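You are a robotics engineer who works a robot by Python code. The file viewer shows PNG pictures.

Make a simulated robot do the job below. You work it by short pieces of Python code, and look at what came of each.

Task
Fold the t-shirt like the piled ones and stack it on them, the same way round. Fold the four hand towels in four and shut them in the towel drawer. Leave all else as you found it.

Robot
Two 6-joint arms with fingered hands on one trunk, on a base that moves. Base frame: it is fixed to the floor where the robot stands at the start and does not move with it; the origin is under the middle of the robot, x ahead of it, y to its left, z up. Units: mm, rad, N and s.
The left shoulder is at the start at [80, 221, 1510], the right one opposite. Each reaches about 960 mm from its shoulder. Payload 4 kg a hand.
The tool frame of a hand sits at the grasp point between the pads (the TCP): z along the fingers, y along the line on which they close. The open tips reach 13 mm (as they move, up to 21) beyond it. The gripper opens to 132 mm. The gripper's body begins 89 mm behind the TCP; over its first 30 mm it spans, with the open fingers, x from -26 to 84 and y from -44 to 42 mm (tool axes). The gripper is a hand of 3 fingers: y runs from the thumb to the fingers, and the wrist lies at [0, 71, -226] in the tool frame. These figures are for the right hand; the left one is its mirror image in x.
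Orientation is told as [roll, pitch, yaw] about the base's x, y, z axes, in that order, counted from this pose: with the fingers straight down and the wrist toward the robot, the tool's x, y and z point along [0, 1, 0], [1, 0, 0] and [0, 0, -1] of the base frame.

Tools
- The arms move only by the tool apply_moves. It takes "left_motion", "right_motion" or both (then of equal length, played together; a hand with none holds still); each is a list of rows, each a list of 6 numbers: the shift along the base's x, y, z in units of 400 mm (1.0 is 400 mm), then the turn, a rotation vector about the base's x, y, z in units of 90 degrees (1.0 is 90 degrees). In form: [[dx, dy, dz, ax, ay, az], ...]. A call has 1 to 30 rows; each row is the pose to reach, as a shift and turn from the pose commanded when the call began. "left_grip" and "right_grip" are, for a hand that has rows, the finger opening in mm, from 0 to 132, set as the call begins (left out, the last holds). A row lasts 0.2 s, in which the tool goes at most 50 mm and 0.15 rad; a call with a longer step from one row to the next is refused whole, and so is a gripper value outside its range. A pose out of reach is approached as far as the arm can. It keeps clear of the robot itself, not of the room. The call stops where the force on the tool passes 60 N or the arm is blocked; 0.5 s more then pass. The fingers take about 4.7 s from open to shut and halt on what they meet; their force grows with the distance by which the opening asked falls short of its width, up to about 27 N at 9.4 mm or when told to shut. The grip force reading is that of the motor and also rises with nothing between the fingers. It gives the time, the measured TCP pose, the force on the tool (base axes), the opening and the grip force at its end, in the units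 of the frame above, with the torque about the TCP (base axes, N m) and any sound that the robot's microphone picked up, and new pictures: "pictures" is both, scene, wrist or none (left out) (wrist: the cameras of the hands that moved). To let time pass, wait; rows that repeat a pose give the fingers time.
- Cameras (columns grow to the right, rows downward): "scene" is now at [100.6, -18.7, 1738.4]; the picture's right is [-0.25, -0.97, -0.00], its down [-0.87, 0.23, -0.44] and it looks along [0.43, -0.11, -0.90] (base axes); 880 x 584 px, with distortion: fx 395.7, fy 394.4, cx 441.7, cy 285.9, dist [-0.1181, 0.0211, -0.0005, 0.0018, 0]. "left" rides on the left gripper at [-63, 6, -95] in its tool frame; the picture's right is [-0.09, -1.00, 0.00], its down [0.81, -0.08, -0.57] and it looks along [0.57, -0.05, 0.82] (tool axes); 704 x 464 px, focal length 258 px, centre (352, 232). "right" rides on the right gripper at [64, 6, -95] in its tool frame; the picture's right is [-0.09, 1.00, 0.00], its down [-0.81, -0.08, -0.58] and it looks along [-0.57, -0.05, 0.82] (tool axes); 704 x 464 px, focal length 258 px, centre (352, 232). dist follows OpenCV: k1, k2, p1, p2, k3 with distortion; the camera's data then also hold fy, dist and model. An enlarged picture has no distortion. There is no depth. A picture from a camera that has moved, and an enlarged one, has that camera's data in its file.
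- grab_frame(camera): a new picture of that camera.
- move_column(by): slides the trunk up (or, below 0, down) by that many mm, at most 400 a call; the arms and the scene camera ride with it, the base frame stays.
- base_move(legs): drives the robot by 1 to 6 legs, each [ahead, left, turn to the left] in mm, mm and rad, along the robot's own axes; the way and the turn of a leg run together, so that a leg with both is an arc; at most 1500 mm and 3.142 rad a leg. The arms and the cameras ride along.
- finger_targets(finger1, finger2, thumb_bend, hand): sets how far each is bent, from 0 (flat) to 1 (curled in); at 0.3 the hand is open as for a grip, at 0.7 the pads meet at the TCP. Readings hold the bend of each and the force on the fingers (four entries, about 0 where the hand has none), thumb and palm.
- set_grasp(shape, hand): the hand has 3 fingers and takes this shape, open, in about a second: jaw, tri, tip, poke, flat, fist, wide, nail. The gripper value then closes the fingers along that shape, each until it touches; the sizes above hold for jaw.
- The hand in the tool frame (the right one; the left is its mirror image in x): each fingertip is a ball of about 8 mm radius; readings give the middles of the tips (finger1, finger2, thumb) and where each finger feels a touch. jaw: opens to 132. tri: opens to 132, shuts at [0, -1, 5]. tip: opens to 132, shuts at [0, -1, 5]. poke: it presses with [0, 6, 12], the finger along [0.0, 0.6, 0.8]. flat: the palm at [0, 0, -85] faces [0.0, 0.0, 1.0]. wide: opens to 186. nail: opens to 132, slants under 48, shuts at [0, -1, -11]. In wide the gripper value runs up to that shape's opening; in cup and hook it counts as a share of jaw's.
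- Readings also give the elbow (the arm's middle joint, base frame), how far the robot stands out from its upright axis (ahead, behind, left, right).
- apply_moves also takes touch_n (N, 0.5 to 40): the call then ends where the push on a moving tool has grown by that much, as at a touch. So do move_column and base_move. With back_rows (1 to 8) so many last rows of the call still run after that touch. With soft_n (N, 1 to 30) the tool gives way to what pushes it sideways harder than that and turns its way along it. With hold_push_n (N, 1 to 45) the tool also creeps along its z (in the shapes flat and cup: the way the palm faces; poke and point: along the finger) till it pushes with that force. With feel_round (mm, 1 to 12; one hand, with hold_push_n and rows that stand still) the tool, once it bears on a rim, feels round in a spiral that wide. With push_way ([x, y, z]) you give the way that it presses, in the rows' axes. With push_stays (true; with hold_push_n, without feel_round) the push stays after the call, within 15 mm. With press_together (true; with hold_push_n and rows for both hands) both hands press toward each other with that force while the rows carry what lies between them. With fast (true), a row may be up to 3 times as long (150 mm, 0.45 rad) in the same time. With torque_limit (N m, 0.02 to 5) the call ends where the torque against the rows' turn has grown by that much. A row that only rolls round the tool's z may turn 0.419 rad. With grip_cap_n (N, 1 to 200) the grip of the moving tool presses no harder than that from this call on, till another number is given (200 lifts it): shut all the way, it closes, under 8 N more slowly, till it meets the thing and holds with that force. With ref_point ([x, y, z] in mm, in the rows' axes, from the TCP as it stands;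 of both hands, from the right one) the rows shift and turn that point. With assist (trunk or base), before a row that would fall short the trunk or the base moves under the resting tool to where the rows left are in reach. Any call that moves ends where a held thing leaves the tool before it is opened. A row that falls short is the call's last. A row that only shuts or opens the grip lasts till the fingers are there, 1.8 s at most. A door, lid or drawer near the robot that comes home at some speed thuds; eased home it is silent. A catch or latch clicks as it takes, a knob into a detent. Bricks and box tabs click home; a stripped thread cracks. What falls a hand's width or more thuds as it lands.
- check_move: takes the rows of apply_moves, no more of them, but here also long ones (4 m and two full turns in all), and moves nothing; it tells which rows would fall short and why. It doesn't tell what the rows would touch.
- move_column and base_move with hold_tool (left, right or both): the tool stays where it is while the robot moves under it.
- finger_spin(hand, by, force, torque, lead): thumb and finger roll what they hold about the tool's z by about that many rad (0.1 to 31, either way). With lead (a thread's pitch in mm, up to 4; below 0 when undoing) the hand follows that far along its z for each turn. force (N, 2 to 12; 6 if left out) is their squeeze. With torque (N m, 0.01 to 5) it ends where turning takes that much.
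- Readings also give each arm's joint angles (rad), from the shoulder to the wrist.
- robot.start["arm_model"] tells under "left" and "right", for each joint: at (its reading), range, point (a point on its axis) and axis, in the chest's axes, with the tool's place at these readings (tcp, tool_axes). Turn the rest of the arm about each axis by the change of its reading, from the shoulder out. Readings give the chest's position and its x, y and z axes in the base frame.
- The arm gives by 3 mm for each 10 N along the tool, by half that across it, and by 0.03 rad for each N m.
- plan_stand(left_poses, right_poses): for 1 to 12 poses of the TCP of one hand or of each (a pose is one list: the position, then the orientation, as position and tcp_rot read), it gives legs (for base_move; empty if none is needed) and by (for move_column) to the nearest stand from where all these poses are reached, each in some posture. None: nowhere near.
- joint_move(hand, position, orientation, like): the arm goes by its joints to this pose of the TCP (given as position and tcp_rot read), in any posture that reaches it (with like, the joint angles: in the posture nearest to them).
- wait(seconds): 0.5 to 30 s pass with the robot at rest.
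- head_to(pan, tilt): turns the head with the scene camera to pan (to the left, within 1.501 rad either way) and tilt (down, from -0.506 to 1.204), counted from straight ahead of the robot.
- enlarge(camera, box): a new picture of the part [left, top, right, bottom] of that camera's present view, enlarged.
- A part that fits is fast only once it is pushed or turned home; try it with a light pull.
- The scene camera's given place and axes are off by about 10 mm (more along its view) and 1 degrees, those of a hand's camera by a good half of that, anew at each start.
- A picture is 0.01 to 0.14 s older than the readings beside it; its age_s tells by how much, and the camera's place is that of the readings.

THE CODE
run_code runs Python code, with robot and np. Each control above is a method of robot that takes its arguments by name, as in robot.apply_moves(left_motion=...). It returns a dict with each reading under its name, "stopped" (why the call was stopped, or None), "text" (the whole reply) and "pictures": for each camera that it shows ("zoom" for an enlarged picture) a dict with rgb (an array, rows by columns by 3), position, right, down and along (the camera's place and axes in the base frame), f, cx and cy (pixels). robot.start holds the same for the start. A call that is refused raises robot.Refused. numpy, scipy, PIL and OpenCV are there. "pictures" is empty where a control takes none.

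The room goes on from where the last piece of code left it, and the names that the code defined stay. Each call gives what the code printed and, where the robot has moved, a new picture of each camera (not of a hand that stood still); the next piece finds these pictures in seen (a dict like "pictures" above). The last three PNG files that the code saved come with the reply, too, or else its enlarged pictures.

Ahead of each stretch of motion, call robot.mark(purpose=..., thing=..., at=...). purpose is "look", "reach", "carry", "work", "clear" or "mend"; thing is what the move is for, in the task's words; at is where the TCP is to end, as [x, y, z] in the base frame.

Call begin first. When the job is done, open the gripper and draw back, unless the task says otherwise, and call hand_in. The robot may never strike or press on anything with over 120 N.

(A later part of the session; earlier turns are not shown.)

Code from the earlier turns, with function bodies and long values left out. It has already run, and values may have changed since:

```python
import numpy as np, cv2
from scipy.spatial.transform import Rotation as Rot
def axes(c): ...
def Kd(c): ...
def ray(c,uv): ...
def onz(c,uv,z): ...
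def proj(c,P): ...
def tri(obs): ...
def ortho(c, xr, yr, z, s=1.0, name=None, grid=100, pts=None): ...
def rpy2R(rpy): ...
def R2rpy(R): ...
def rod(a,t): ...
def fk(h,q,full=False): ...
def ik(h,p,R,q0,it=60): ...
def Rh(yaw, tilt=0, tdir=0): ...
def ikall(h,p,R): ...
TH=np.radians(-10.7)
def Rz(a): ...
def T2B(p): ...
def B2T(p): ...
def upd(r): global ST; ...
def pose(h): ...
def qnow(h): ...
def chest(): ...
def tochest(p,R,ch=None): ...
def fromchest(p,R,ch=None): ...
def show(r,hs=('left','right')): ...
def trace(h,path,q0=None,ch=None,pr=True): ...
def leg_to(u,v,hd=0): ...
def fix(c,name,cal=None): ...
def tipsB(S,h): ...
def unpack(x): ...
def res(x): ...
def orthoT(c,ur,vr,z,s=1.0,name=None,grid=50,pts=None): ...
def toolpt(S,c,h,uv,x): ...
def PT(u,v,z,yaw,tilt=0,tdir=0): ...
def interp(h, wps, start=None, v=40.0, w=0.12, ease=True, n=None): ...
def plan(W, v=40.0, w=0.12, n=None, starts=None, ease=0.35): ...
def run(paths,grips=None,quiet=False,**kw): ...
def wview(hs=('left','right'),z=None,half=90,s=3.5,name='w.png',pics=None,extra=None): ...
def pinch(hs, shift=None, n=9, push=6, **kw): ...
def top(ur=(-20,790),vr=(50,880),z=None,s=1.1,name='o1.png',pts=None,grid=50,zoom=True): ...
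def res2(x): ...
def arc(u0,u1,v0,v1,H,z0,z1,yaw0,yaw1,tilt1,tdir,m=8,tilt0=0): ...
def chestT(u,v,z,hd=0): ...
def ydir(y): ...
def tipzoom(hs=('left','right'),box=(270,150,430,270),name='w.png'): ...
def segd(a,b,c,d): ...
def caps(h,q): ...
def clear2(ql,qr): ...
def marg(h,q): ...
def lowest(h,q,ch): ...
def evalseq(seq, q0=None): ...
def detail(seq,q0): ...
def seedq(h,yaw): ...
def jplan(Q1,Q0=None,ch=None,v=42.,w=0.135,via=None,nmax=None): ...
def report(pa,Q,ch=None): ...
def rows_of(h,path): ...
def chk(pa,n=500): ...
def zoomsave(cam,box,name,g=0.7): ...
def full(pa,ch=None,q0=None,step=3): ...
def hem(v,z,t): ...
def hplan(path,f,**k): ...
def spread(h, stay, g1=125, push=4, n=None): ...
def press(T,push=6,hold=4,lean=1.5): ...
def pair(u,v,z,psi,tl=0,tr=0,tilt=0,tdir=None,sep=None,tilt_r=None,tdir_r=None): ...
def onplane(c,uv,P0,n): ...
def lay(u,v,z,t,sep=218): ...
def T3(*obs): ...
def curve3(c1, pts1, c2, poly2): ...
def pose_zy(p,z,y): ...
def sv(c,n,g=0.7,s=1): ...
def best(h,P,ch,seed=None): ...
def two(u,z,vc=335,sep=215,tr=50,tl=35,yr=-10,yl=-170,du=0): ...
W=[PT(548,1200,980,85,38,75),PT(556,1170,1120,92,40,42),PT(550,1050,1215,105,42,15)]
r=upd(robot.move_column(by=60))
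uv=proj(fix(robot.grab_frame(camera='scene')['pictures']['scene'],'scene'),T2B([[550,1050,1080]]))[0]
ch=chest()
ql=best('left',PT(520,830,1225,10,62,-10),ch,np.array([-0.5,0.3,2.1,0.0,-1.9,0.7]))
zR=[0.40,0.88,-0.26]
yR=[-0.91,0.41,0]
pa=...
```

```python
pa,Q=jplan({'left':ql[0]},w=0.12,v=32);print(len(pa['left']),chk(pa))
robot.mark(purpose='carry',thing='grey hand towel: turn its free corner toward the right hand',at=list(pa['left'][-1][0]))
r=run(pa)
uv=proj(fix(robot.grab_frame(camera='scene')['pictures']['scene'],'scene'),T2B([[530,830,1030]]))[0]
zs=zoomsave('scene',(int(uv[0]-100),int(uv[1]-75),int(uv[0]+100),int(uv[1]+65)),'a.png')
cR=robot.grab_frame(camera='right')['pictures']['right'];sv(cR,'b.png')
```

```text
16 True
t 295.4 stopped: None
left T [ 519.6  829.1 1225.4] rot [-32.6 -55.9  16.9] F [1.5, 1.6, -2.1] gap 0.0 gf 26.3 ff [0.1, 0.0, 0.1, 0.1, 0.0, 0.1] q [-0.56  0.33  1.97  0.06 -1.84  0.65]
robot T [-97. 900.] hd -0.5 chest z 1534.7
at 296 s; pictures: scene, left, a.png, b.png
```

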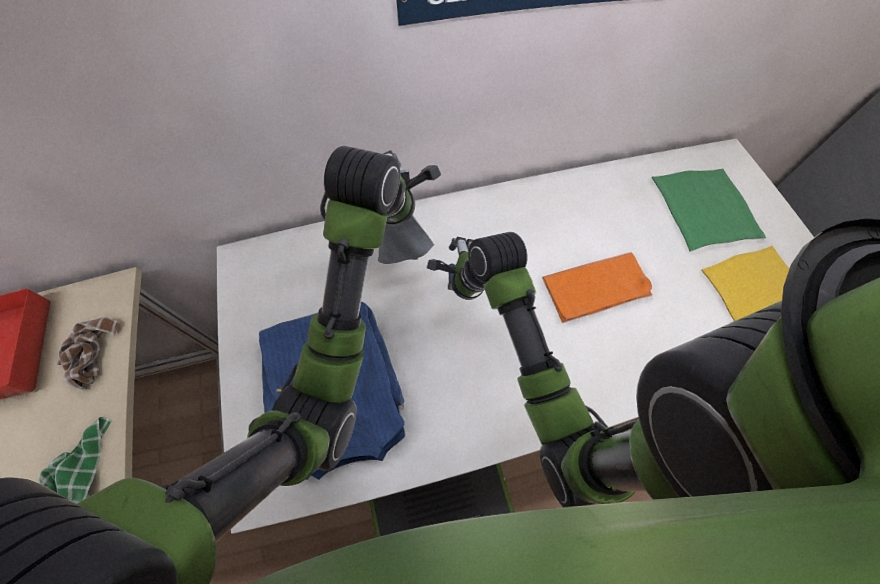

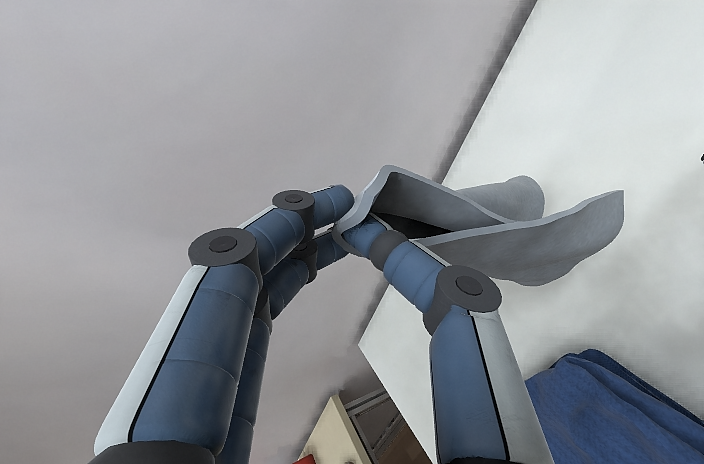

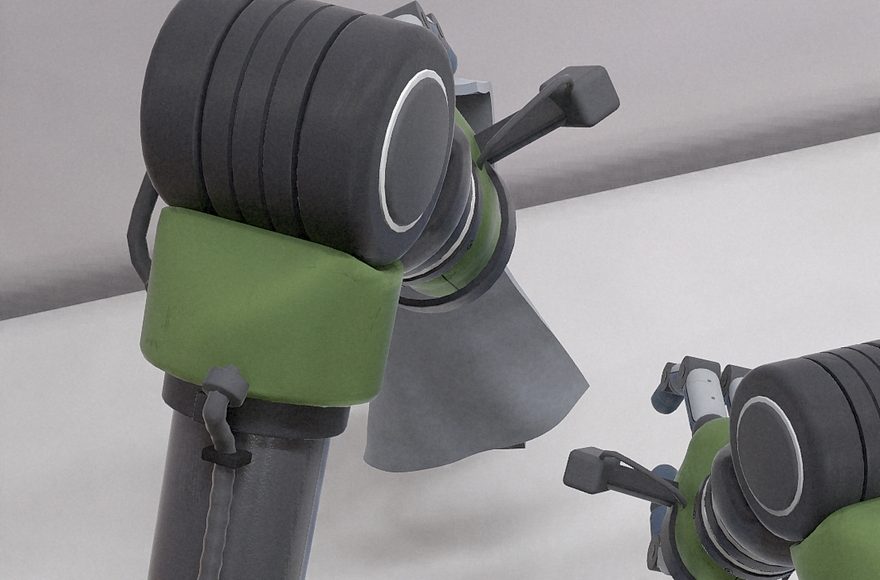

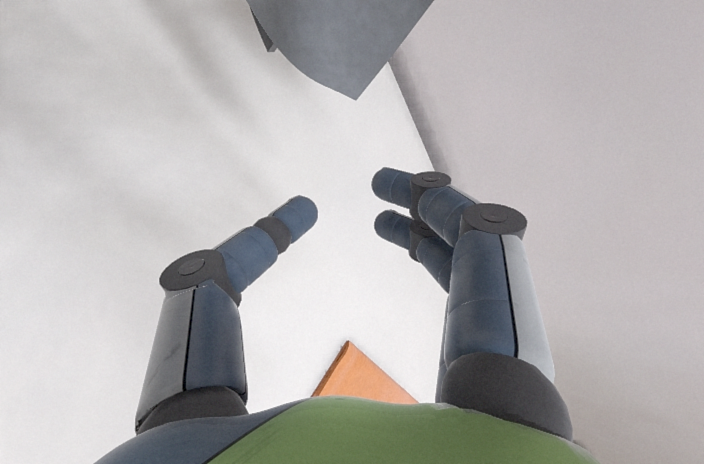

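```python
cl=fix(seen['left'],'left');cr=fix(cR,'right')
E_,e=T3((cl,(623,191)),(zs,(588,386)),(cr,(356,100)));print(E_,e)
print('FE');print(curve3(zs,[(588,386),(570,358),(545,320),(510,270)],cl,[(623,191),(590,199),(565,212),(540,221),(500,227),(460,233),(420,241)]))
print(curve3(cr,[(356,100),(380,72),(410,35),(432,2)],zs,[(588,386),(570,358),(545,320),(510,270)]))
print('EH');print(curve3(cr,[(356,100),(330,90),(300,73),(277,50),(260,22)],zs,[(588,386),(570,412),(545,432),(520,444),(480,453),(440,465),(400,472),(368,462)]))
```

```text
[489.5 762.2 992.9] [0.9 1.8 0.8]
FE
[[ 489.2  762.1  994.1    1.6]
 [ 490.4  770.7 1024.8    0.1]
 [ 491.7  783.  1063.9    0.3]
 [ 491.4  799.4 1114.1    0.2]]
[[ 500.2  760.4  981.9    0. ]
 [ 500.7  767.6 1005.8    0. ]
 [ 503.9  774.7 1026.2    0. ]
 [ 516.6  780.1 1033.2    0. ]]
EH
[[486.1 763.3 996.2   0.1]
 [476.1 774.6 993.6   0.2]
 [475.3 788.2 980.7   0.3]
 [472.4 801.4 978.5   0. ]
 [465.6 811.4 988.    0.1]]
at 296 s; pictures: none, as the robot has not moved
```

```python
ch=chest()
zR=np.array([-0.10,0.955,-0.28]);yR=[-0.99,-0.105,0]
Gp=np.array([487,779,1015.])
print(best('right',pose_zy(Gp-75*zR,zR,yR),ch));print(best('right',pose_zy(Gp,zR,yR),ch))
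for yaw,tl in [(180,25),(165,25),(-165,25)]:
    print('R',yaw,best('right',PT(450,720,1120,yaw,tl,0),ch))
for yaw,tl in [(180,25),(165,25),(150,25),(165,10)]:
    print('L',yaw,best('left',PT(450,940,1120,yaw,tl,0),ch))
for yaw,tl in [(0,55)]:
    print('L',yaw,best('left',PT(450,720,1120,yaw,tl,0),ch))
```

```text
[([0.39, 0.38, 1.01, -1.75, 1.32, -0.33], np.float64(0.66)), ([0.39, 0.38, 1.01, 1.39, -1.32, 2.82], np.float64(0.19))]
[([0.25, 0.29, 1.07, -1.72, 1.19, -0.33], np.float64(0.72)), ([0.25, 0.29, 1.06, 1.42, -1.18, 2.81], np.float64(0.19))]
R 180 [([-0.15, -0.12, 2.21, -0.15, -0.96, -3.0], np.float64(0.01))]
R 165 [([-0.2, -0.1, 2.19, -0.4, -1.03, -2.64], np.float64(0.36)), ([-0.2, -0.1, 2.19, 2.74, 1.03, 0.5], np.float64(0.12))]
R -165 [([-0.09, -0.11, 2.21, 0.12, -0.97, 2.91], np.float64(0.09))]
L 180 [([-0.52, -0.01, 2.09, -0.55, -1.08, -2.62], np.float64(0.39)), ([-0.52, -0.01, 2.09, 2.59, 1.08, 0.53], np.float64(0.27))]
L 165 [([-0.48, -0.02, 2.11, -0.32, -1.01, -2.96], np.float64(0.05)), ([-0.48, -0.02, 2.11, 2.82, 1.01, 0.19], np.float64(0.04))]
L 150 [([-0.42, -0.02, 2.12, -0.06, -1.01, 2.96], np.float64(0.04))]
L 165 []
L 0 [([-0.89, 0.4, 1.58, -0.21, -1.81, 0.83], np.float64(0.19))]
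at 296 s; pictures: none, as the robot has not moved
```

```python
az=np.radians(80);zR=np.array([0.96*np.cos(az),0.96*np.sin(az),-0.28]);yR=[np.sin(az),-np.cos(az),0]
Gp=np.array([489,778,1015.])
print(best('right',pose_zy(Gp-75*zR,zR,yR),ch));print(best('right',pose_zy(Gp,zR,yR),ch))
pre=pose_zy(Gp-np.array([0,72,-20]),zR,yR)
pa=plan({'right':[pose_zy([445,680,1025],[0.62,0.58,-0.52],[0.80,-0.55,0.3]),pre]},v=30,w=0.12)
Qe=full(pa);print(len(pa['right']),chk(pa))
print([round(clear2(qnow('left'),q)[0]) for q in trace('right',pa['right'],pr=False)[0]])
```

```text
[]
[]
right worst err 78.0 min margin 0.0 max dq 0.41 end q [ 0.35  0.79  0.28  0.83 -2.01 -0.66]
right hand would fall short: row 8, 9, 10, 11, 12, 13, 14 (row 8: joint 5 at its end (1 is at the shoulder); short by 2.0 mm and 0.07 rad; no clear posture reaches the last pose from here; it does with the base 318.0 mm ahead and -318.0 to the left; it does with the tool turned by [-0.052, -0.14, -0.506] rad about the base axes; with assist the robot looks for a place from which the rows are in reach)
right fingertips at the last pose, as now bent (base frame): [[1230.0, 603.0, 1045.0], [1228.0,
14 False
[111, 117, 123, 131, 140, 151, 161, 167, 171, 177, 181, 185, 187, 184]
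at 298 s; pictures: scene
```

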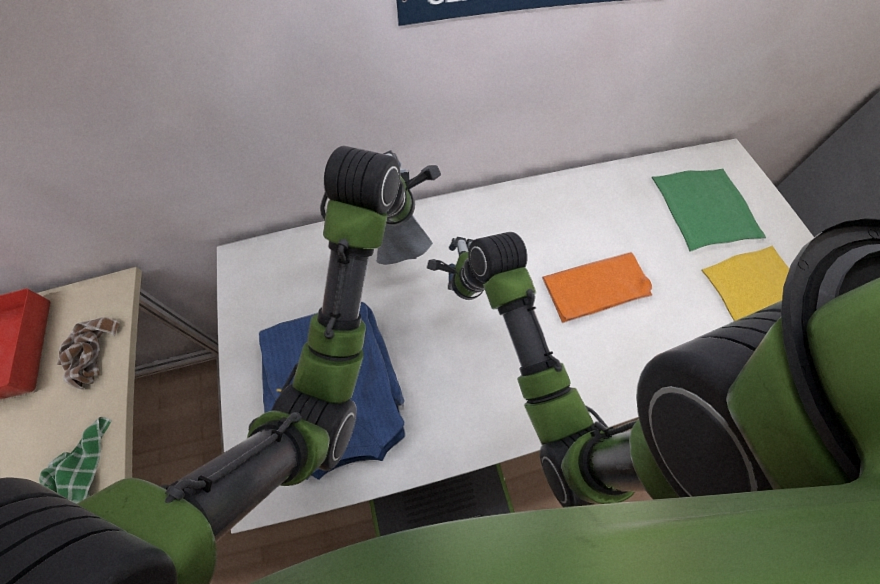

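```python
def ikpos(h,pc,q):
    q=q.copy()
    for k in range(60):
        pp,RR,pts,axs=fk(h,q,True);e=pc-pp
        if np.linalg.norm(e)<0.05:break
        J=np.cross(axs,pp-pts).T[:,:3];dq=J.T@np.linalg.solve(J@J.T+25*np.eye(3),e)
        m=np.abs(dq).max()
        if m>0.3:dq*=0.3/m
        q[:3]+=dq
    return q
def wplan(Q1,via=None,Q0=None,ch=None,v=38.,w=0.135,wq=0.25):
    # wrist joints go evenly, the TCP follows a line (or a spline through via points given in T)
    Q0=Q0 or {h:qnow(h) for h in Q1};ch=ch or chest();s=np.linspace(0,1,81);QQ={};cost=np.zeros(80)
    for h in Q1:
        pts=[fk(h,Q0[h])[0]]+[tochest(T2B(p),np.eye(3),ch)[0] for p in (via or {}).get(h,[])]+[fk(h,Q1[h])[0]]
        from scipy.interpolate import CubicSpline
        P=CubicSpline(np.linspace(0,1,len(pts)),np.array(pts),bc_type='natural')(s)
        q=Q0[h].copy();L=[]
        for si,p in zip(s,P):
            q[3:]=Q0[h][3:]+si*(Q1[h][3:]-Q0[h][3:]);q=ikpos(h,p,q);L.append(q.copy())
        QQ[h]=np.array(L);F=[fk(h,q) for q in L]
        cost=np.maximum(cost,[max(np.linalg.norm(F[i+1][0]-F[i][0])/v,Rot.from_matrix(F[i+1][1]@F[i][1].T).magnitude()/w,np.abs(L[i+1]-L[i]).max()/wq) for i in range(80)])
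    t=np.r_[0,np.cumsum(cost+1e-6)];n=int(np.ceil(t[-1]))+2
    st=np.r_[0.4,0.8,np.ones(max(0,n-4)),0.8,0.4][:n];ss=np.interp(np.cumsum(st)/st.sum()*t[-1],t,s)
    Q={h:np.array([np.interp(ss,s,QQ[h][:,j]) for j in range(6)]).T for h in Q1}
    return {h:[fromchest(*fk(h,q),ch) for q in Q[h]] for h in Q1},Q
def desc(pa,Q,step=3):
    n=len(next(iter(pa.values())))
    for i in list(range(0,n,step))+[n-1]:
        s=''
        for h in pa:
            p,R=pa[h][i];Rt=Rz(-TH)@R;s+=f' {h[0]} {B2T(p).round().astype(int).tolist()} z{Rt[:,2].round(1).tolist()} y{Rt[:,1].round(1).tolist()} m{marg(h,Q[h][i]):.2f}'
        ql=Q['left'][i] if 'left' in Q else qnow('left');qr=Q['right'][i] if 'right' in Q else qnow('right')
        if len(pa)==2: s+=f" d{np.linalg.norm(pa['left'][i][0]-pa['right'][i][0]):.0f}"
        print(i,s,np.round(clear2(ql,qr)),round(min(lowest('left',ql,chest()),lowest('right',qr,chest()))))
zR=np.array([-0.06,0.96,-0.28]);yR=[-1,-0.062,0]
Gp=np.array([488,779,1015.])
qpre=best('right',pose_zy(Gp-70*zR,zR,yR),ch,np.array([0.39,0.38,1.01,-1.75,1.32,-0.33]))[0]
qg=best('right',pose_zy(Gp,zR,yR),ch,qpre)[0]
pa,Q=wplan({'right':qpre},via={'right':[[455,680,1040]]});desc(pa,Q);print(len(pa['right']),chk(pa))
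QL=best('left',PT(450,900,1125,175,25,0),ch,np.array([-0.52,-0.01,2.09,2.59,1.08,0.53]));QR=best('right',PT(450,682,1125,172,25,0),ch,np.array([-0.2,-0.1,2.19,-0.4,-1.03,-2.64]));print(QL,QR)
pb,Qb=wplan({'left':QL[0],'right':QR[0]},Q0={'left':qnow('left'),'right':qg},via={'left':[[485,870,1205]],'right':[[470,715,1090]]});desc(pb,Qb)
```

```text
0  r [430, 726, 1013] z[0.8, -0.0, -0.6] y[0.6, -0.4, 0.7] m0.44 [98. -2.] 1088
3  r [435, 710, 1021] z[0.9, -0.1, -0.4] y[0.4, -0.2, 0.9] m0.57 [129. -12.] 1060
6  r [441, 695, 1030] z[1.0, -0.1, -0.1] y[0.1, 0.1, 1.0] m0.65 [172. -15.] 1026
9  r [448, 685, 1036] z[1.0, 0.1, 0.1] y[-0.1, 0.4, 0.9] m0.29 [183. -23.] 995
12  r [456, 680, 1040] z[0.9, 0.3, 0.2] y[-0.3, 0.6, 0.7] m-0.08 [191. -33.] 973
15  r [465, 682, 1041] z[0.8, 0.5, 0.2] y[-0.6, 0.7, 0.5] m0.06 [192. -26.] 966
18  r [474, 690, 1040] z[0.6, 0.8, 0.1] y[-0.8, 0.6, 0.2] m0.40 [189.   7.] 974
21  r [482, 699, 1038] z[0.4, 0.9, -0.0] y[-0.9, 0.4, 0.1] m0.70 [184.  59.] 995
24  r [489, 708, 1036] z[0.1, 1.0, -0.2] y[-1.0, 0.1, -0.0] m0.81 [175.  75.] 1021
26  r [492, 712, 1035] z[-0.1, 1.0, -0.3] y[-1.0, -0.1, 0.0] m0.72 [171.  75.] 1031
27 True
(array([-0.603,  0.046,  2.047,  2.58 ,  1.095,  0.494]), np.float64(0.009848474232672346), np.float64(0.28206799002121796)) (array([-0.055, -0.115,  2.221, -0.157, -0.985, -2.927]), np.float64(0.13352170140736963), np.float64(0.07515432640862629))
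0  l [516, 831, 1227] z[0.9, -0.2, -0.5] y[0.5, 0.3, 0.8] m0.20 r [488, 777, 1017] z[-0.0, 1.0, -0.3] y[-1.0, -0.0, -0.0] m0.80 d218 [149.  72.] 1014
3  l [510, 839, 1225] z[0.9, -0.3, -0.3] y[0.4, 0.5, 0.7] m0.48 r [484, 764, 1033] z[0.3, 0.9, -0.3] y[-0.9, 0.1, -0.3] m0.72 d208 [138.  50.] 1031
6  l [503, 849, 1222] z[0.9, -0.4, -0.2] y[0.4, 0.8, 0.5] m0.50 r [480, 747, 1053] z[0.5, 0.8, -0.4] y[-0.8, 0.3, -0.5] m0.46 d199 [129.   5.] 1044
9  l [495, 858, 1217] z[0.9, -0.3, -0.1] y[0.3, 0.9, 0.2] m0.55 r [476, 732, 1070] z[0.7, 0.6, -0.4] y[-0.7, 0.4, -0.6] m0.21 d195 [120. -23.] 1059
12  l [488, 867, 1209] z[1.0, -0.2, -0.0] y[0.2, 1.0, -0.2] m0.29 r [471, 719, 1086] z[0.8, 0.4, -0.4] y[-0.6, 0.4, -0.7] m-0.04 d193 [111. -30.] 1075
15  l [480, 875, 1196] z[1.0, -0.1, -0.1] y[0.0, 0.9, -0.5] m-0.06 r [467, 708, 1098] z[0.8, 0.3, -0.5] y[-0.6, 0.4, -0.7] m-0.11 d194 [104. -26.] 1087
18  l [472, 883, 1179] z[0.9, 0.0, -0.3] y[-0.2, 0.7, -0.7] m0.00 r [462, 699, 1108] z[0.8, 0.1, -0.6] y[-0.6, 0.4, -0.7] m0.14 d197 [ 99. -20.] 1093
21  l [464, 889, 1160] z[0.8, 0.1, -0.6] y[-0.5, 0.5, -0.7] m0.34 r [458, 692, 1115] z[0.7, 0.1, -0.7] y[-0.7, 0.3, -0.6] m0.38 d203 [ 91. -14.] 1103
24  l [456, 896, 1140] z[0.6, 0.1, -0.8] y[-0.8, 0.2, -0.6] m0.49 r [453, 686, 1121] z[0.5, 0.0, -0.8] y[-0.8, 0.2, -0.5] m0.29 d210 [96. -4.] 1104
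27  l [450, 900, 1125] z[0.4, 0.0, -0.9] y[-0.9, 0.1, -0.4] m0.28 r [450, 682, 1125] z[0.4, 0.0, -0.9] y[-0.9, 0.1, -0.4] m0.08 d218 [110.   8.] 1103
27  l [450, 900, 1125] z[0.4, 0.0, -0.9] y[-0.9, 0.1, -0.4] m0.28 r [450, 682, 1125] z[0.4, 0.0, -0.9] y[-0.9, 0.1, -0.4] m0.08 d218 [110.   8.] 1103
at 298 s; pictures: scene
```

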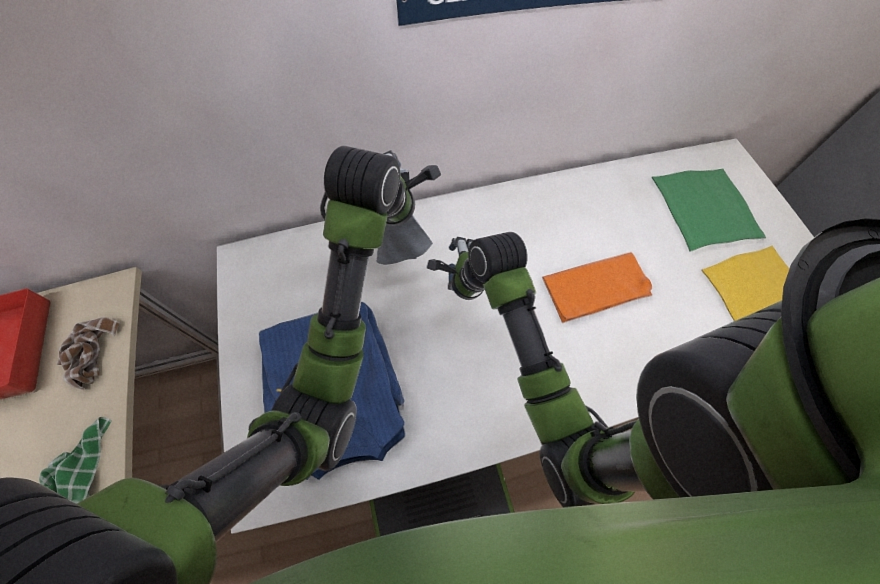

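```python
robot.mark(purpose='reach',thing='grey hand towel, second corner',at=list(T2B(Gp)))
r=run(pa,{'right':44})
uv=proj(fix(robot.grab_frame(camera='scene')['pictures']['scene'],'scene'),T2B([[490,760,1010]]))[0]
zs=zoomsave('scene',(int(uv[0]-60),int(uv[1]-45),int(uv[0]+60),int(uv[1]+35)),'a.png')
cL=robot.grab_frame(camera='left')['pictures']['left'];sv(cL,'b.png')
```

```text
t 304.5 stopped: None
right T [ 491.6  712.3 1034.6] rot [-73.8  -0.1 172.8] F [0.9, -1.9, 0.4] gap 43.9 gf 0.1 ff [0.0, 0.0, 0.0, 0.0, 0.1, 0.0] q [ 0.38  0.32  1.1  -1.75  1.28 -0.29]
robot T [-97. 900.] hd -0.5 chest z 1534.7
at 305 s; pictures: scene, right, a.png, b.png
```

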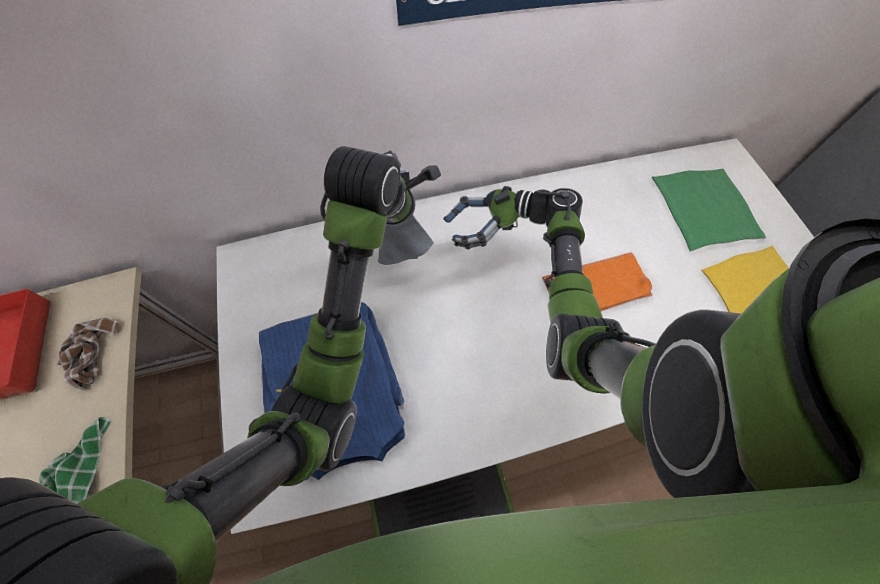

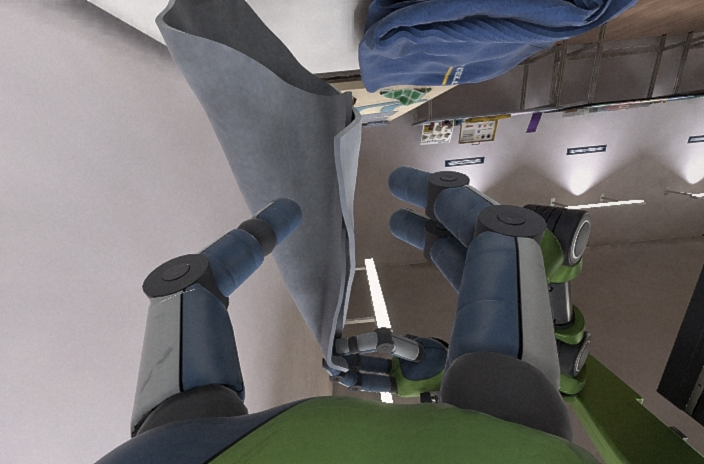

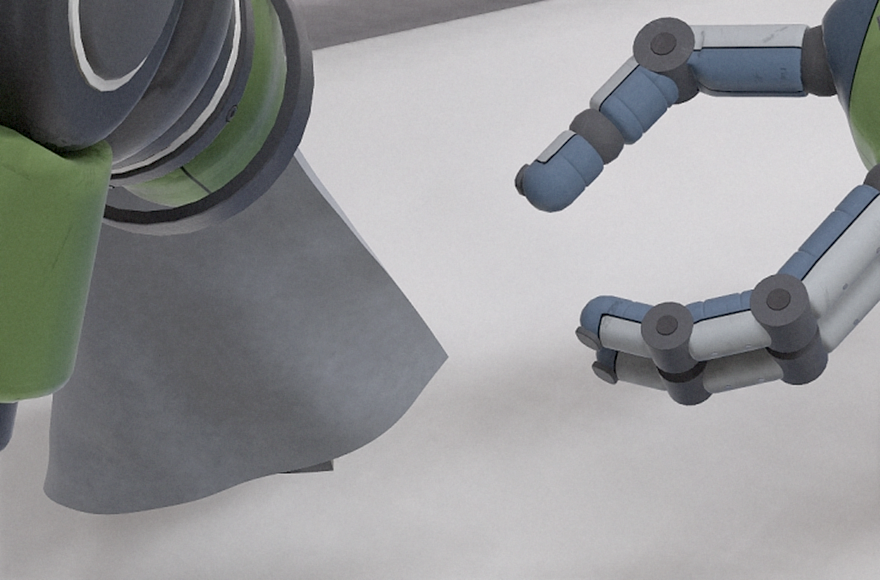

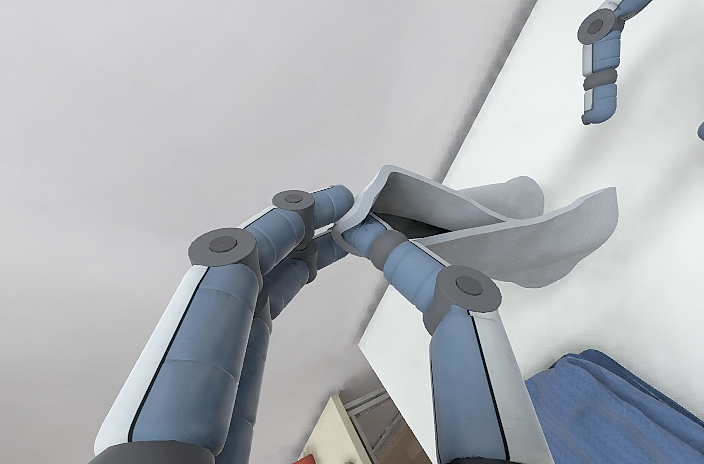

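```python
cl=fix(cL,'left');cr=fix(seen['right'],'right')
E_,e=T3((cl,(615,187)),(zs,(447,357)),(cr,(336,139)));print(E_,e)
print(curve3(zs,[(447,357),(415,312),(380,262),(340,208)],cr,[(336,139),(338,170),(342,210),(349,250),(349,280),(340,320)]))
cL2=robot.grab_frame(camera='left')['pictures']['left'];print(np.abs(cL2['rgb'].astype(int)-cL['rgb'])[170:260,560:640].max(axis=2).max())
sv(cL2,'b.png')
```

```text
[493.8 760.1 996.7] [ 3.3 11.9  4.1]
[[ 493.2  758.5  996.7    5.7]
 [ 496.6  767.1 1016.     0.1]
 [ 496.9  777.3 1047.2    0.2]
 [ 495.1  788.6 1081.4    0.1]]
14
at 305 s; pictures: b.png
```

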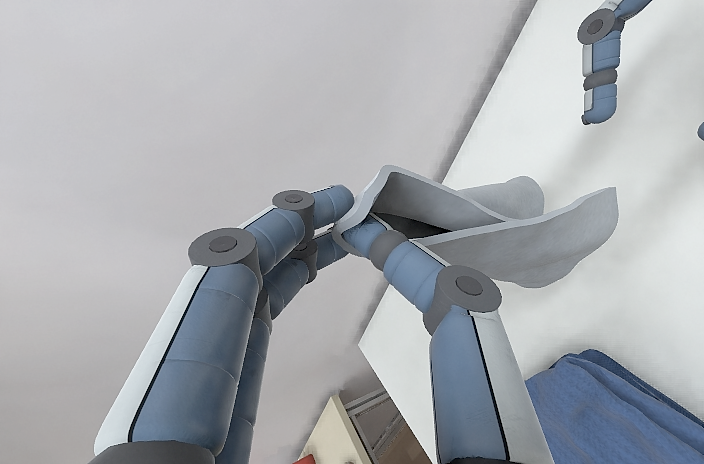

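```python
Gp=np.array([490,778,1017.])
pa=plan({'right':[pose_zy(Gp,zR,yR)]},v=22,w=0.1)
r=run(pa,{'right':36},quiet=True)
pa={'right':[pa['right'][-1]]}
r=run(pa,{'right':0})
zr=zoomsave('right',(230,110,470,290),'b.png')
zs=zoomsave('scene',(int(uv[0]-70),int(uv[1]-45),int(uv[0]+50),int(uv[1]+35)),'a.png')
```

```text
t 306.6 stopped: None
right T [ 489.8  778.2 1016.7] rot [-73.7   0.2 173.2] F [1.3, -1.6, 0.6] gap 19.2 gf 0.0 ff [0.0, 0.0, 0.0, 0.0, 0.0, 0.1] q [ 0.25  0.26  1.12 -1.72  1.15 -0.3 ]
robot T [-97. 900.] hd -0.5 chest z 1534.7
at 307 s; pictures: scene, right, b.png, a.png
```

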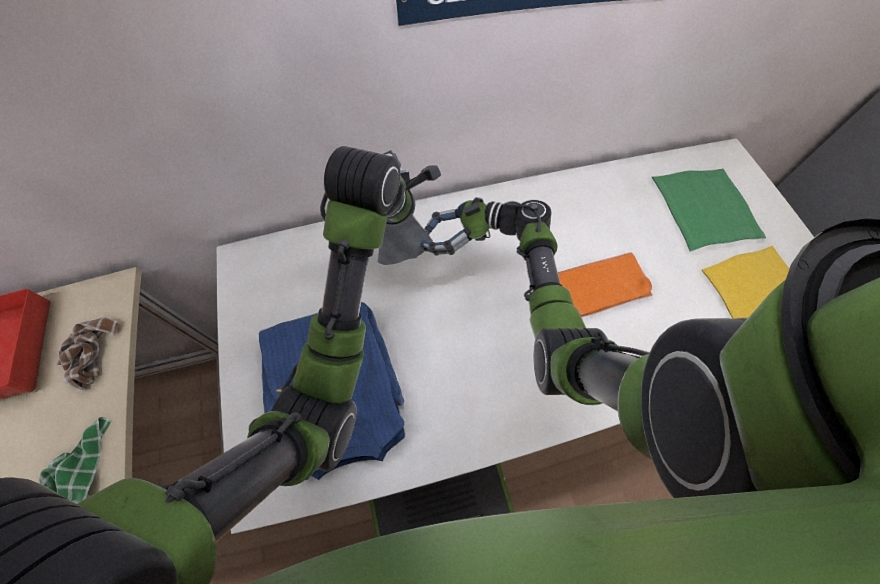

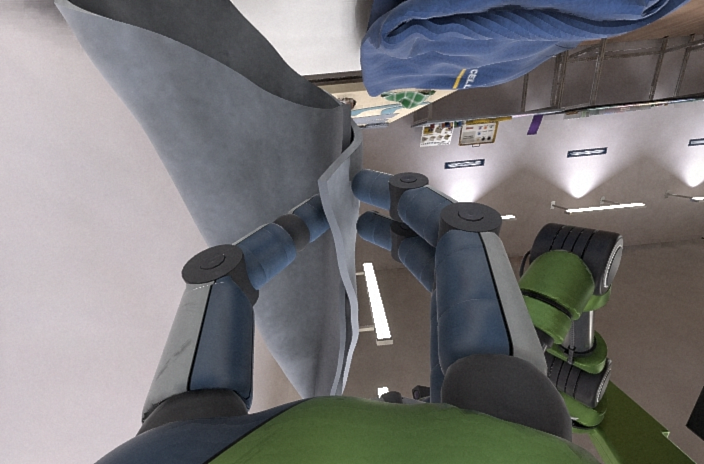

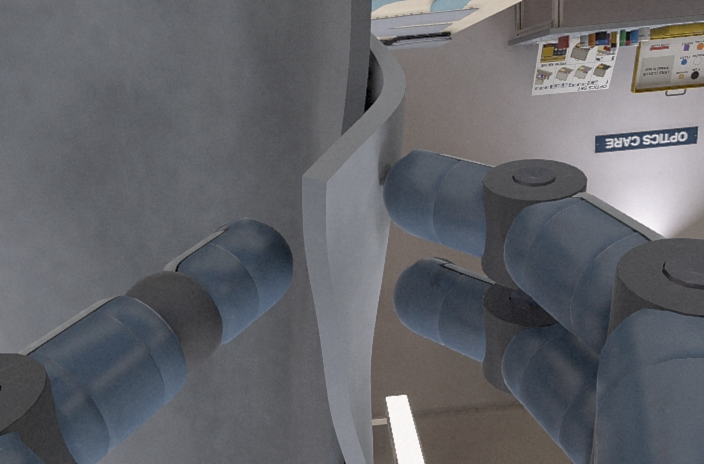

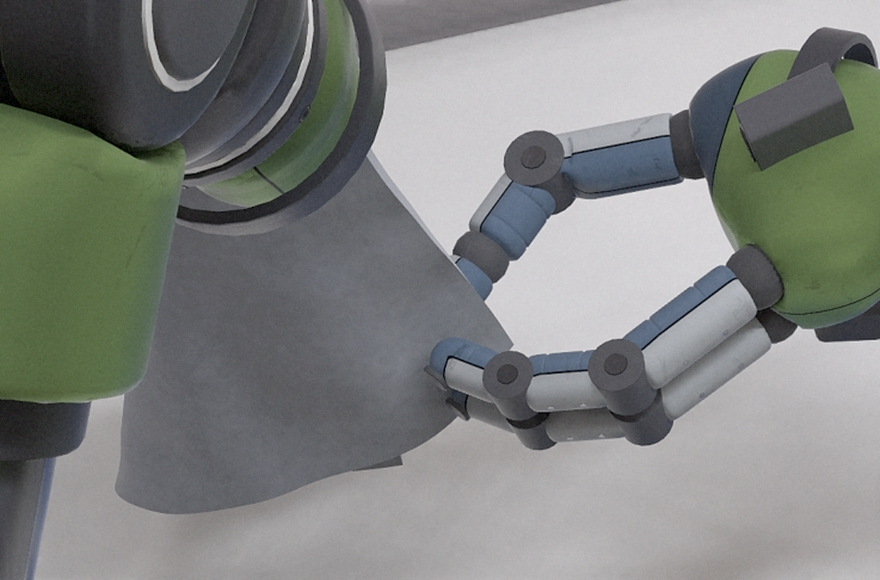

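```python
zr=zoomsave('right',(230,110,470,290),'b.png')
ch=chest()
QL=best('left',PT(455,890,1130,172,25,0),ch,np.array([-0.52,-0.01,2.09,2.59,1.08,0.53]));QR=best('right',PT(440,675,1130,163,25,0),ch,np.array([-0.2,-0.1,2.19,-0.4,-1.03,-2.64]));print(QL,QR)
pb,Qb=wplan({'left':QL[0],'right':QR[0]},via={'left':[[490,865,1210]],'right':[[470,712,1095]]},w=0.14);desc(pb,Qb);print(len(pb['left']),chk(pb))
```

```text
(array([-0.609,  0.071,  2.035,  2.612,  1.093,  0.436]), np.float64(0.02179310496940086), np.float64(0.2505476610746693)) (array([-0.07 , -0.13 ,  2.256, -0.284, -1.037, -2.736]), np.float64(0.02026902673508795), np.float64(0.26604962828040124))
0  l [517, 831, 1227] z[0.9, -0.2, -0.5] y[0.5, 0.3, 0.8] m0.20 r [488, 777, 1021] z[-0.0, 1.0, -0.3] y[-1.0, -0.0, -0.1] m0.82 d215 [146.  72.] 1018
3  l [511, 839, 1227] z[0.9, -0.3, -0.3] y[0.4, 0.5, 0.7] m0.50 r [485, 762, 1039] z[0.3, 0.9, -0.3] y[-0.9, 0.2, -0.3] m0.70 d205 [135.  49.] 1037
6  l [505, 848, 1225] z[0.9, -0.4, -0.1] y[0.4, 0.8, 0.5] m0.51 r [480, 743, 1060] z[0.6, 0.7, -0.4] y[-0.8, 0.3, -0.5] m0.41 d197 [126.  -2.] 1051
9  l [498, 857, 1220] z[1.0, -0.3, -0.0] y[0.3, 0.9, 0.1] m0.54 r [476, 726, 1079] z[0.7, 0.5, -0.4] y[-0.6, 0.4, -0.6] m0.14 d193 [116. -26.] 1069
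12  l [490, 865, 1210] z[1.0, -0.2, -0.0] y[0.1, 1.0, -0.3] m0.17 r [470, 712, 1095] z[0.8, 0.4, -0.5] y[-0.6, 0.4, -0.7] m-0.14 d192 [107. -30.] 1080
15  l [482, 872, 1195] z[1.0, -0.0, -0.2] y[-0.1, 0.8, -0.6] m-0.20 r [463, 700, 1107] z[0.8, 0.2, -0.6] y[-0.6, 0.5, -0.7] m0.02 d194 [101. -24.] 1091
18  l [473, 879, 1176] z[0.9, 0.1, -0.4] y[-0.4, 0.6, -0.7] m0.17 r [456, 691, 1116] z[0.7, 0.1, -0.7] y[-0.6, 0.4, -0.6] m0.29 d198 [ 90. -18.] 1098
21  l [464, 884, 1154] z[0.7, 0.1, -0.7] y[-0.7, 0.4, -0.7] m0.52 r [448, 683, 1123] z[0.6, 0.0, -0.8] y[-0.7, 0.4, -0.5] m0.34 d205 [ 84. -10.] 1103
24  l [456, 889, 1133] z[0.5, 0.0, -0.9] y[-0.9, 0.2, -0.5] m0.29 r [441, 676, 1129] z[0.4, 0.0, -0.9] y[-0.9, 0.3, -0.4] m0.30 d214 [97.  3.] 1103
25  l [455, 890, 1130] z[0.4, -0.0, -0.9] y[-0.9, 0.1, -0.4] m0.25 r [440, 675, 1130] z[0.4, 0.0, -0.9] y[-0.9, 0.3, -0.4] m0.27 d216 [101.   5.] 1103
26 True
at 308 s; pictures: scene, right, b.png
```

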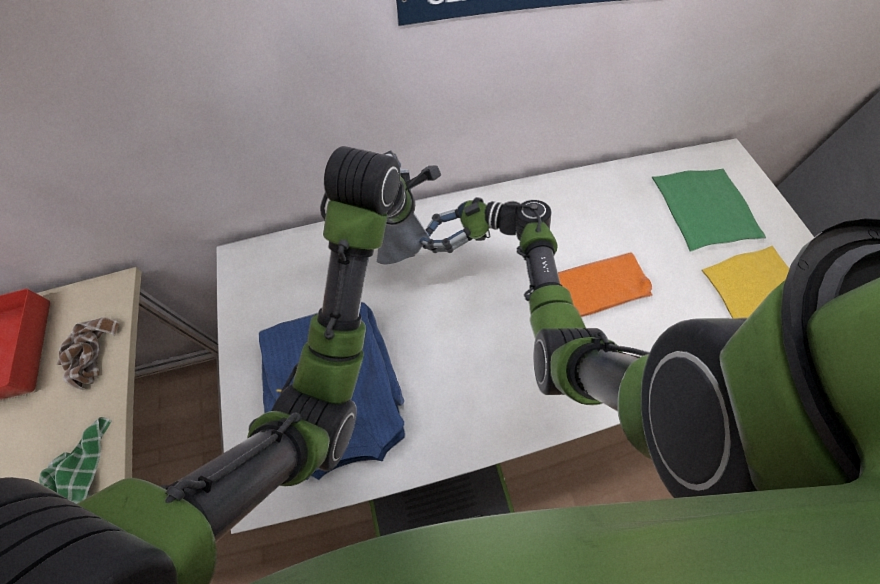

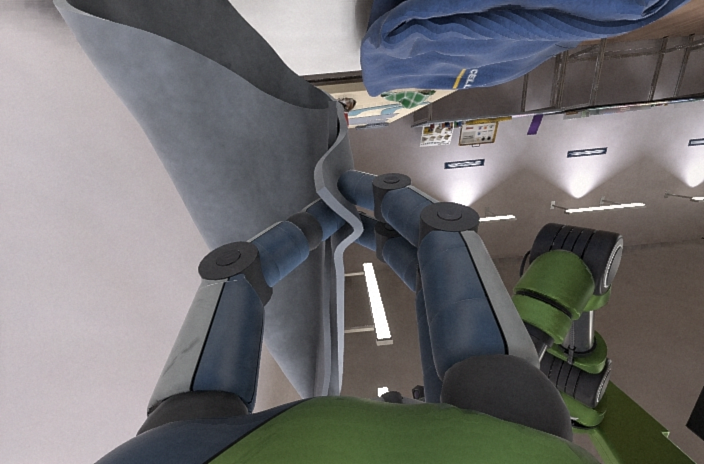

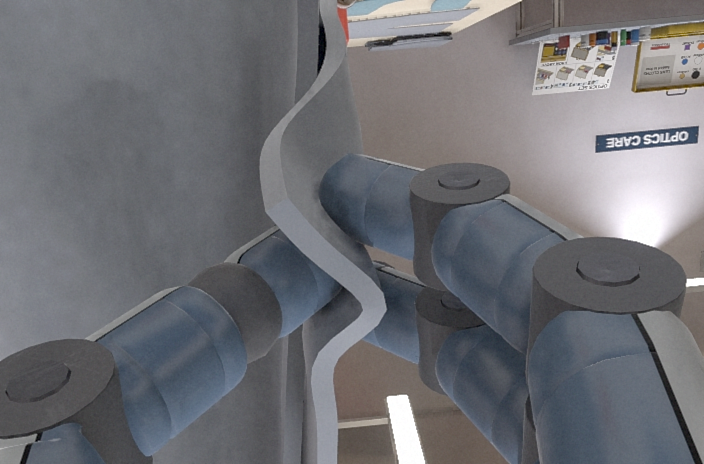

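```python
QL=best('left',PT(475,862,1150,172,25,0),ch,QL[0]);QR=best('right',PT(458,647,1150,160,25,0),ch,QR[0]);print(QL[1:],QR[1:])
pb,Qb=wplan({'left':QL[0],'right':QR[0]},via={'left':[[500,850,1215]],'right':[[480,695,1102]]},w=0.14);desc(pb,Qb,6);ok=chk(pb);print(len(pb['left']),ok)
if ok:
    robot.mark(purpose='work',thing='grey hand towel: spread it by two corners',at=list(pb['right'][-1][0]))
    r=run(pb)
    zs=zoomsave('scene',(300,140,560,320),'a.png')
```

```text
(np.float64(0.007970270502850998), np.float64(0.26558323717379295)) (np.float64(0.009923937987434874), np.float64(0.23014720946559342))
0  l [517, 831, 1227] z[0.9, -0.2, -0.5] y[0.5, 0.3, 0.8] m0.20 r [488, 777, 1021] z[-0.0, 1.0, -0.3] y[-1.0, -0.0, -0.1] m0.82 d215 [146.  72.] 1018
6  l [510, 840, 1226] z[0.9, -0.4, -0.1] y[0.4, 0.8, 0.5] m0.53 r [486, 736, 1061] z[0.6, 0.7, -0.4] y[-0.8, 0.3, -0.5] m0.42 d197 [126.   3.] 1051
12  l [501, 849, 1217] z[1.0, -0.2, -0.0] y[0.2, 1.0, -0.2] m0.22 r [481, 698, 1099] z[0.8, 0.4, -0.4] y[-0.6, 0.5, -0.7] m-0.12 d193 [108. -29.] 1079
18  l [490, 856, 1191] z[0.9, 0.0, -0.3] y[-0.3, 0.7, -0.7] m0.11 r [472, 670, 1127] z[0.8, 0.1, -0.6] y[-0.6, 0.5, -0.6] m0.27 d198 [ 87. -18.] 1098
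24  l [478, 861, 1157] z[0.5, 0.0, -0.8] y[-0.8, 0.2, -0.5] m0.38 r [460, 651, 1146] z[0.5, 0.0, -0.9] y[-0.8, 0.4, -0.5] m0.32 d211 [87. 11.] 1103
26  l [475, 862, 1150] z[0.4, 0.0, -0.9] y[-0.9, 0.1, -0.4] m0.27 r [458, 647, 1150] z[0.4, 0.0, -0.9] y[-0.9, 0.3, -0.4] m0.23 d216 [97. 23.] 1103
27 True
t 315.4 stopped: None
left T [ 475.4  862.8 1149.9] rot [ -3.5  24.4 160.6] F [0.1, -1.2, -0.6] gap 0.0 gf 26.6 ff [0.1, 0.0, 0.0, 0.0, 0.1, 0.0] q [-0.63  0.17  1.97  2.6   1.14  0.44]
right T [ 458.1  646.6 1150.7] rot [ -9.   23.5 147.5] F [0.4, 2.4, -0.3] gap 0.0 gf 27.1 ff [0.1, 0.1, 0.0, 0.0, 0.0, 0.0] q [ 0.01 -0.06  2.25 -0.23 -1.1  -2.77]
robot T [-97. 900.] hd -0.5 chest z 1534.7
at 315 s; pictures: scene, right, left, a.png
```

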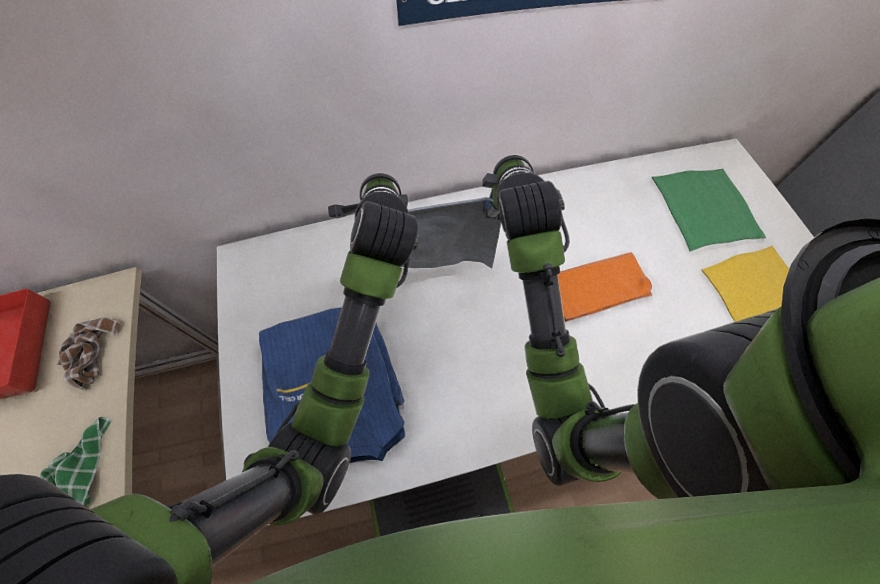

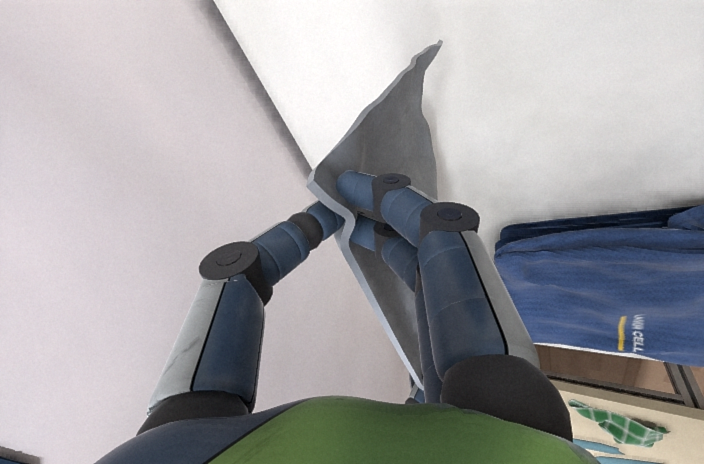

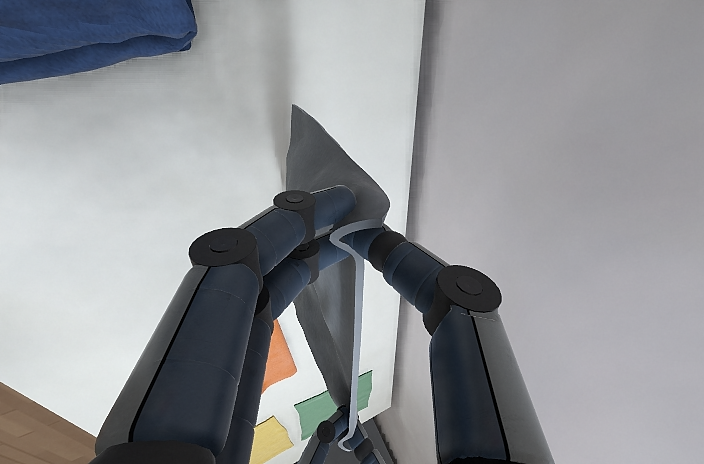

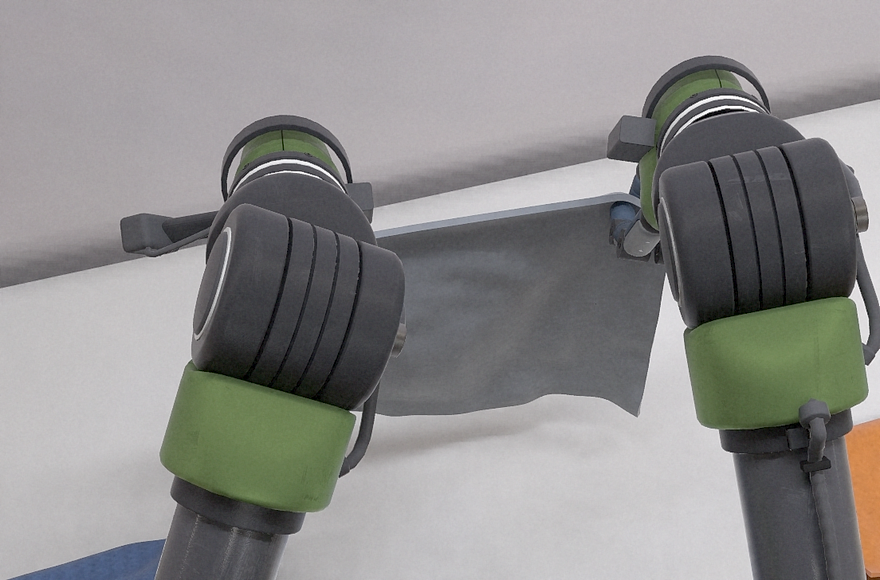

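```python
def twoG(u,z,vc=338,sep=212,tr=25,tl=25,yr=172,yl=178,du=0):
    return {'right':PT(u-du/2,vc-sep/2,z,yr,tr,0),'left':PT(u+du/2,vc+sep/2,z,yl,tl,0)}
chN=chestT(-420,380,1534.7)
seq=[(chN,twoG(*a)) for a in [(120,1140,260,212,25,25,163,174),(80,1100,330),(110,1070),(200,1000),(265,962),(235,945),(180,905),(118,847,338,214,28,28)]]
E,q=evalseq(seq);print(E.round(2),q)
robot.mark(purpose='carry',thing='grey hand towel',at=list(T2B([135,127,1150])))
r=upd(robot.base_move(legs=[leg_to(-420,380,0)]));show(r)
```

```text
[[   0.      0.24   94.26   11.31 1103.29]
 [   0.19    0.28  100.77   -2.42 1103.17]
 [   0.01    0.25  100.64    2.18 1102.92]
 [   0.      0.26  100.64   35.54 1085.25]
 [   0.2     0.31  100.66   80.32 1054.93]
 [   0.01    0.3   100.64   59.72 1037.94]
 [   0.11    0.24  100.69   29.43  997.99]
 [   0.06    0.15  102.61    8.16  934.7 ]] {'left': array([-0.486, -0.052,  1.295,  1.785,  0.436,  1.503]), 'right': array([-0.27 , -0.123,  1.368, -1.326, -0.349, -1.614])}
t 318.7 stopped: None
left T [ 155.5  349.9 1150.2] rot [ -3.7  24.4 160.8] F [-0.6, -1.2, 0.0] gap 0.0 gf 26.9 ff [0.0, 0.0, 0.1, 0.1, 0.1, 0.0] q [-0.63  0.17  1.97  2.61  1.14  0.43]
right T [ 138.9  133.4 1150.4] rot [ -9.2  23.5 147.7] F [0.2, 2.3, -0.4] gap 0.0 gf 27.5 ff [0.1, 0.0, 0.0, 0.1, 0.0, 0.0] q [ 0.   -0.05  2.25 -0.24 -1.1  -2.77]
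robot T [-412.  385.] hd -0.1 chest z 1534.7
at 319 s; pictures: scene, right, left
```

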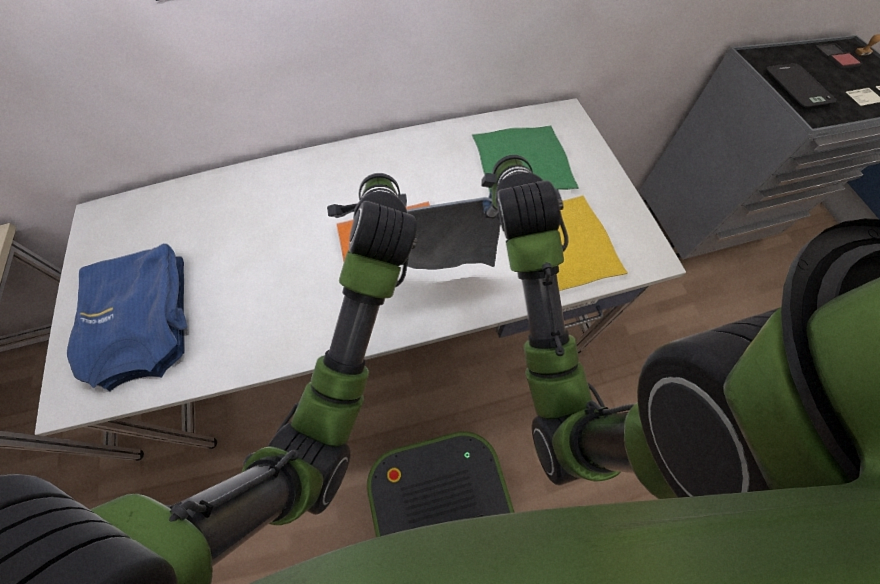

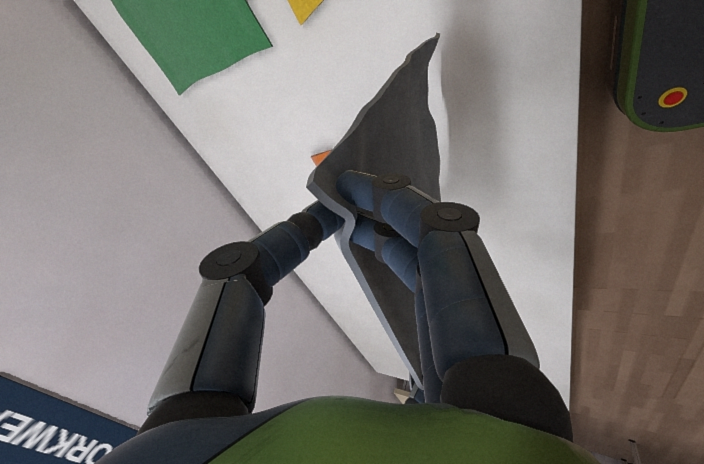

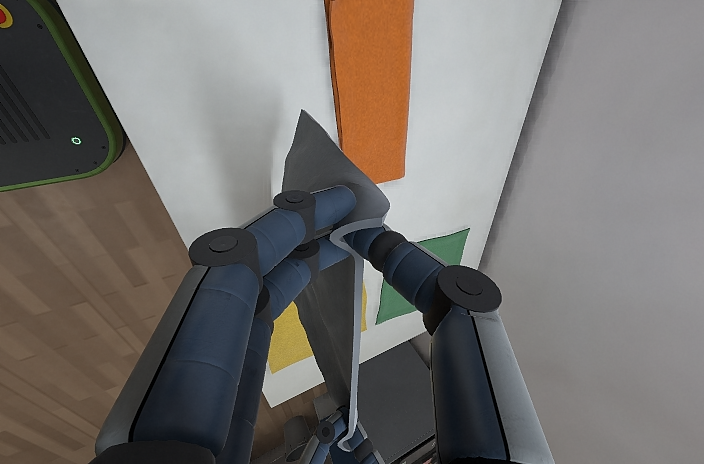

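```python
path=[(85,1130,310,213,25,25,167,176,8),(55,1108,338,213,25,25,170,178),(90,1076,338,213,25,25,171,178),(182,1005,338,213,25,25,172,178),(250,962,338,213,23,23,173,178)]
pa=hplan(path,twoG,v=32,w=0.1)
full(pa);ok=chk(pa);print(len(pa['left']),ok)
if ok:
    robot.mark(purpose='work',thing='grey hand towel: lay lower half for the first fold',at=list(pa['right'][-1][0]))
    r=run(pa)
    c=top((0,450),(100,580),s=1.8)
```

```text
right worst err 0.0 min margin 0.22 max dq 0.1 end q [-0.18  0.16  1.43 -0.46 -0.56 -2.57]
left worst err 0.0 min margin 0.25 max dq 0.1 end q [-0.34  0.21  1.36  2.6   0.57  0.61]
clear [ 99.  98. 100. 101. 102.] trunk -3.0
15 True
t 325.2 stopped: None
right T [250.9 234.6 962.1] rot [ -2.5  23.  161.8] F [-0.5, 0.5, -0.3] gap 0.0 gf 26.8 ff [0.0, 0.0, 0.0, 0.0, 0.0, 0.0] q [-0.19  0.15  1.45 -0.47 -0.57 -2.56]
left T [250.8 446.  961.9] rot [ -0.9  23.  167.2] F [0.4, 0.8, -0.7] gap 0.0 gf 26.2 ff [0.1, 0.0, 0.0, 0.0, 0.0, 0.1] q [-0.35  0.2   1.38  2.58  0.58  0.62]
robot T [-411.  386.] hd -0.0 chest z 1534.7
at 325 s; pictures: scene, right, left, o1.png
```

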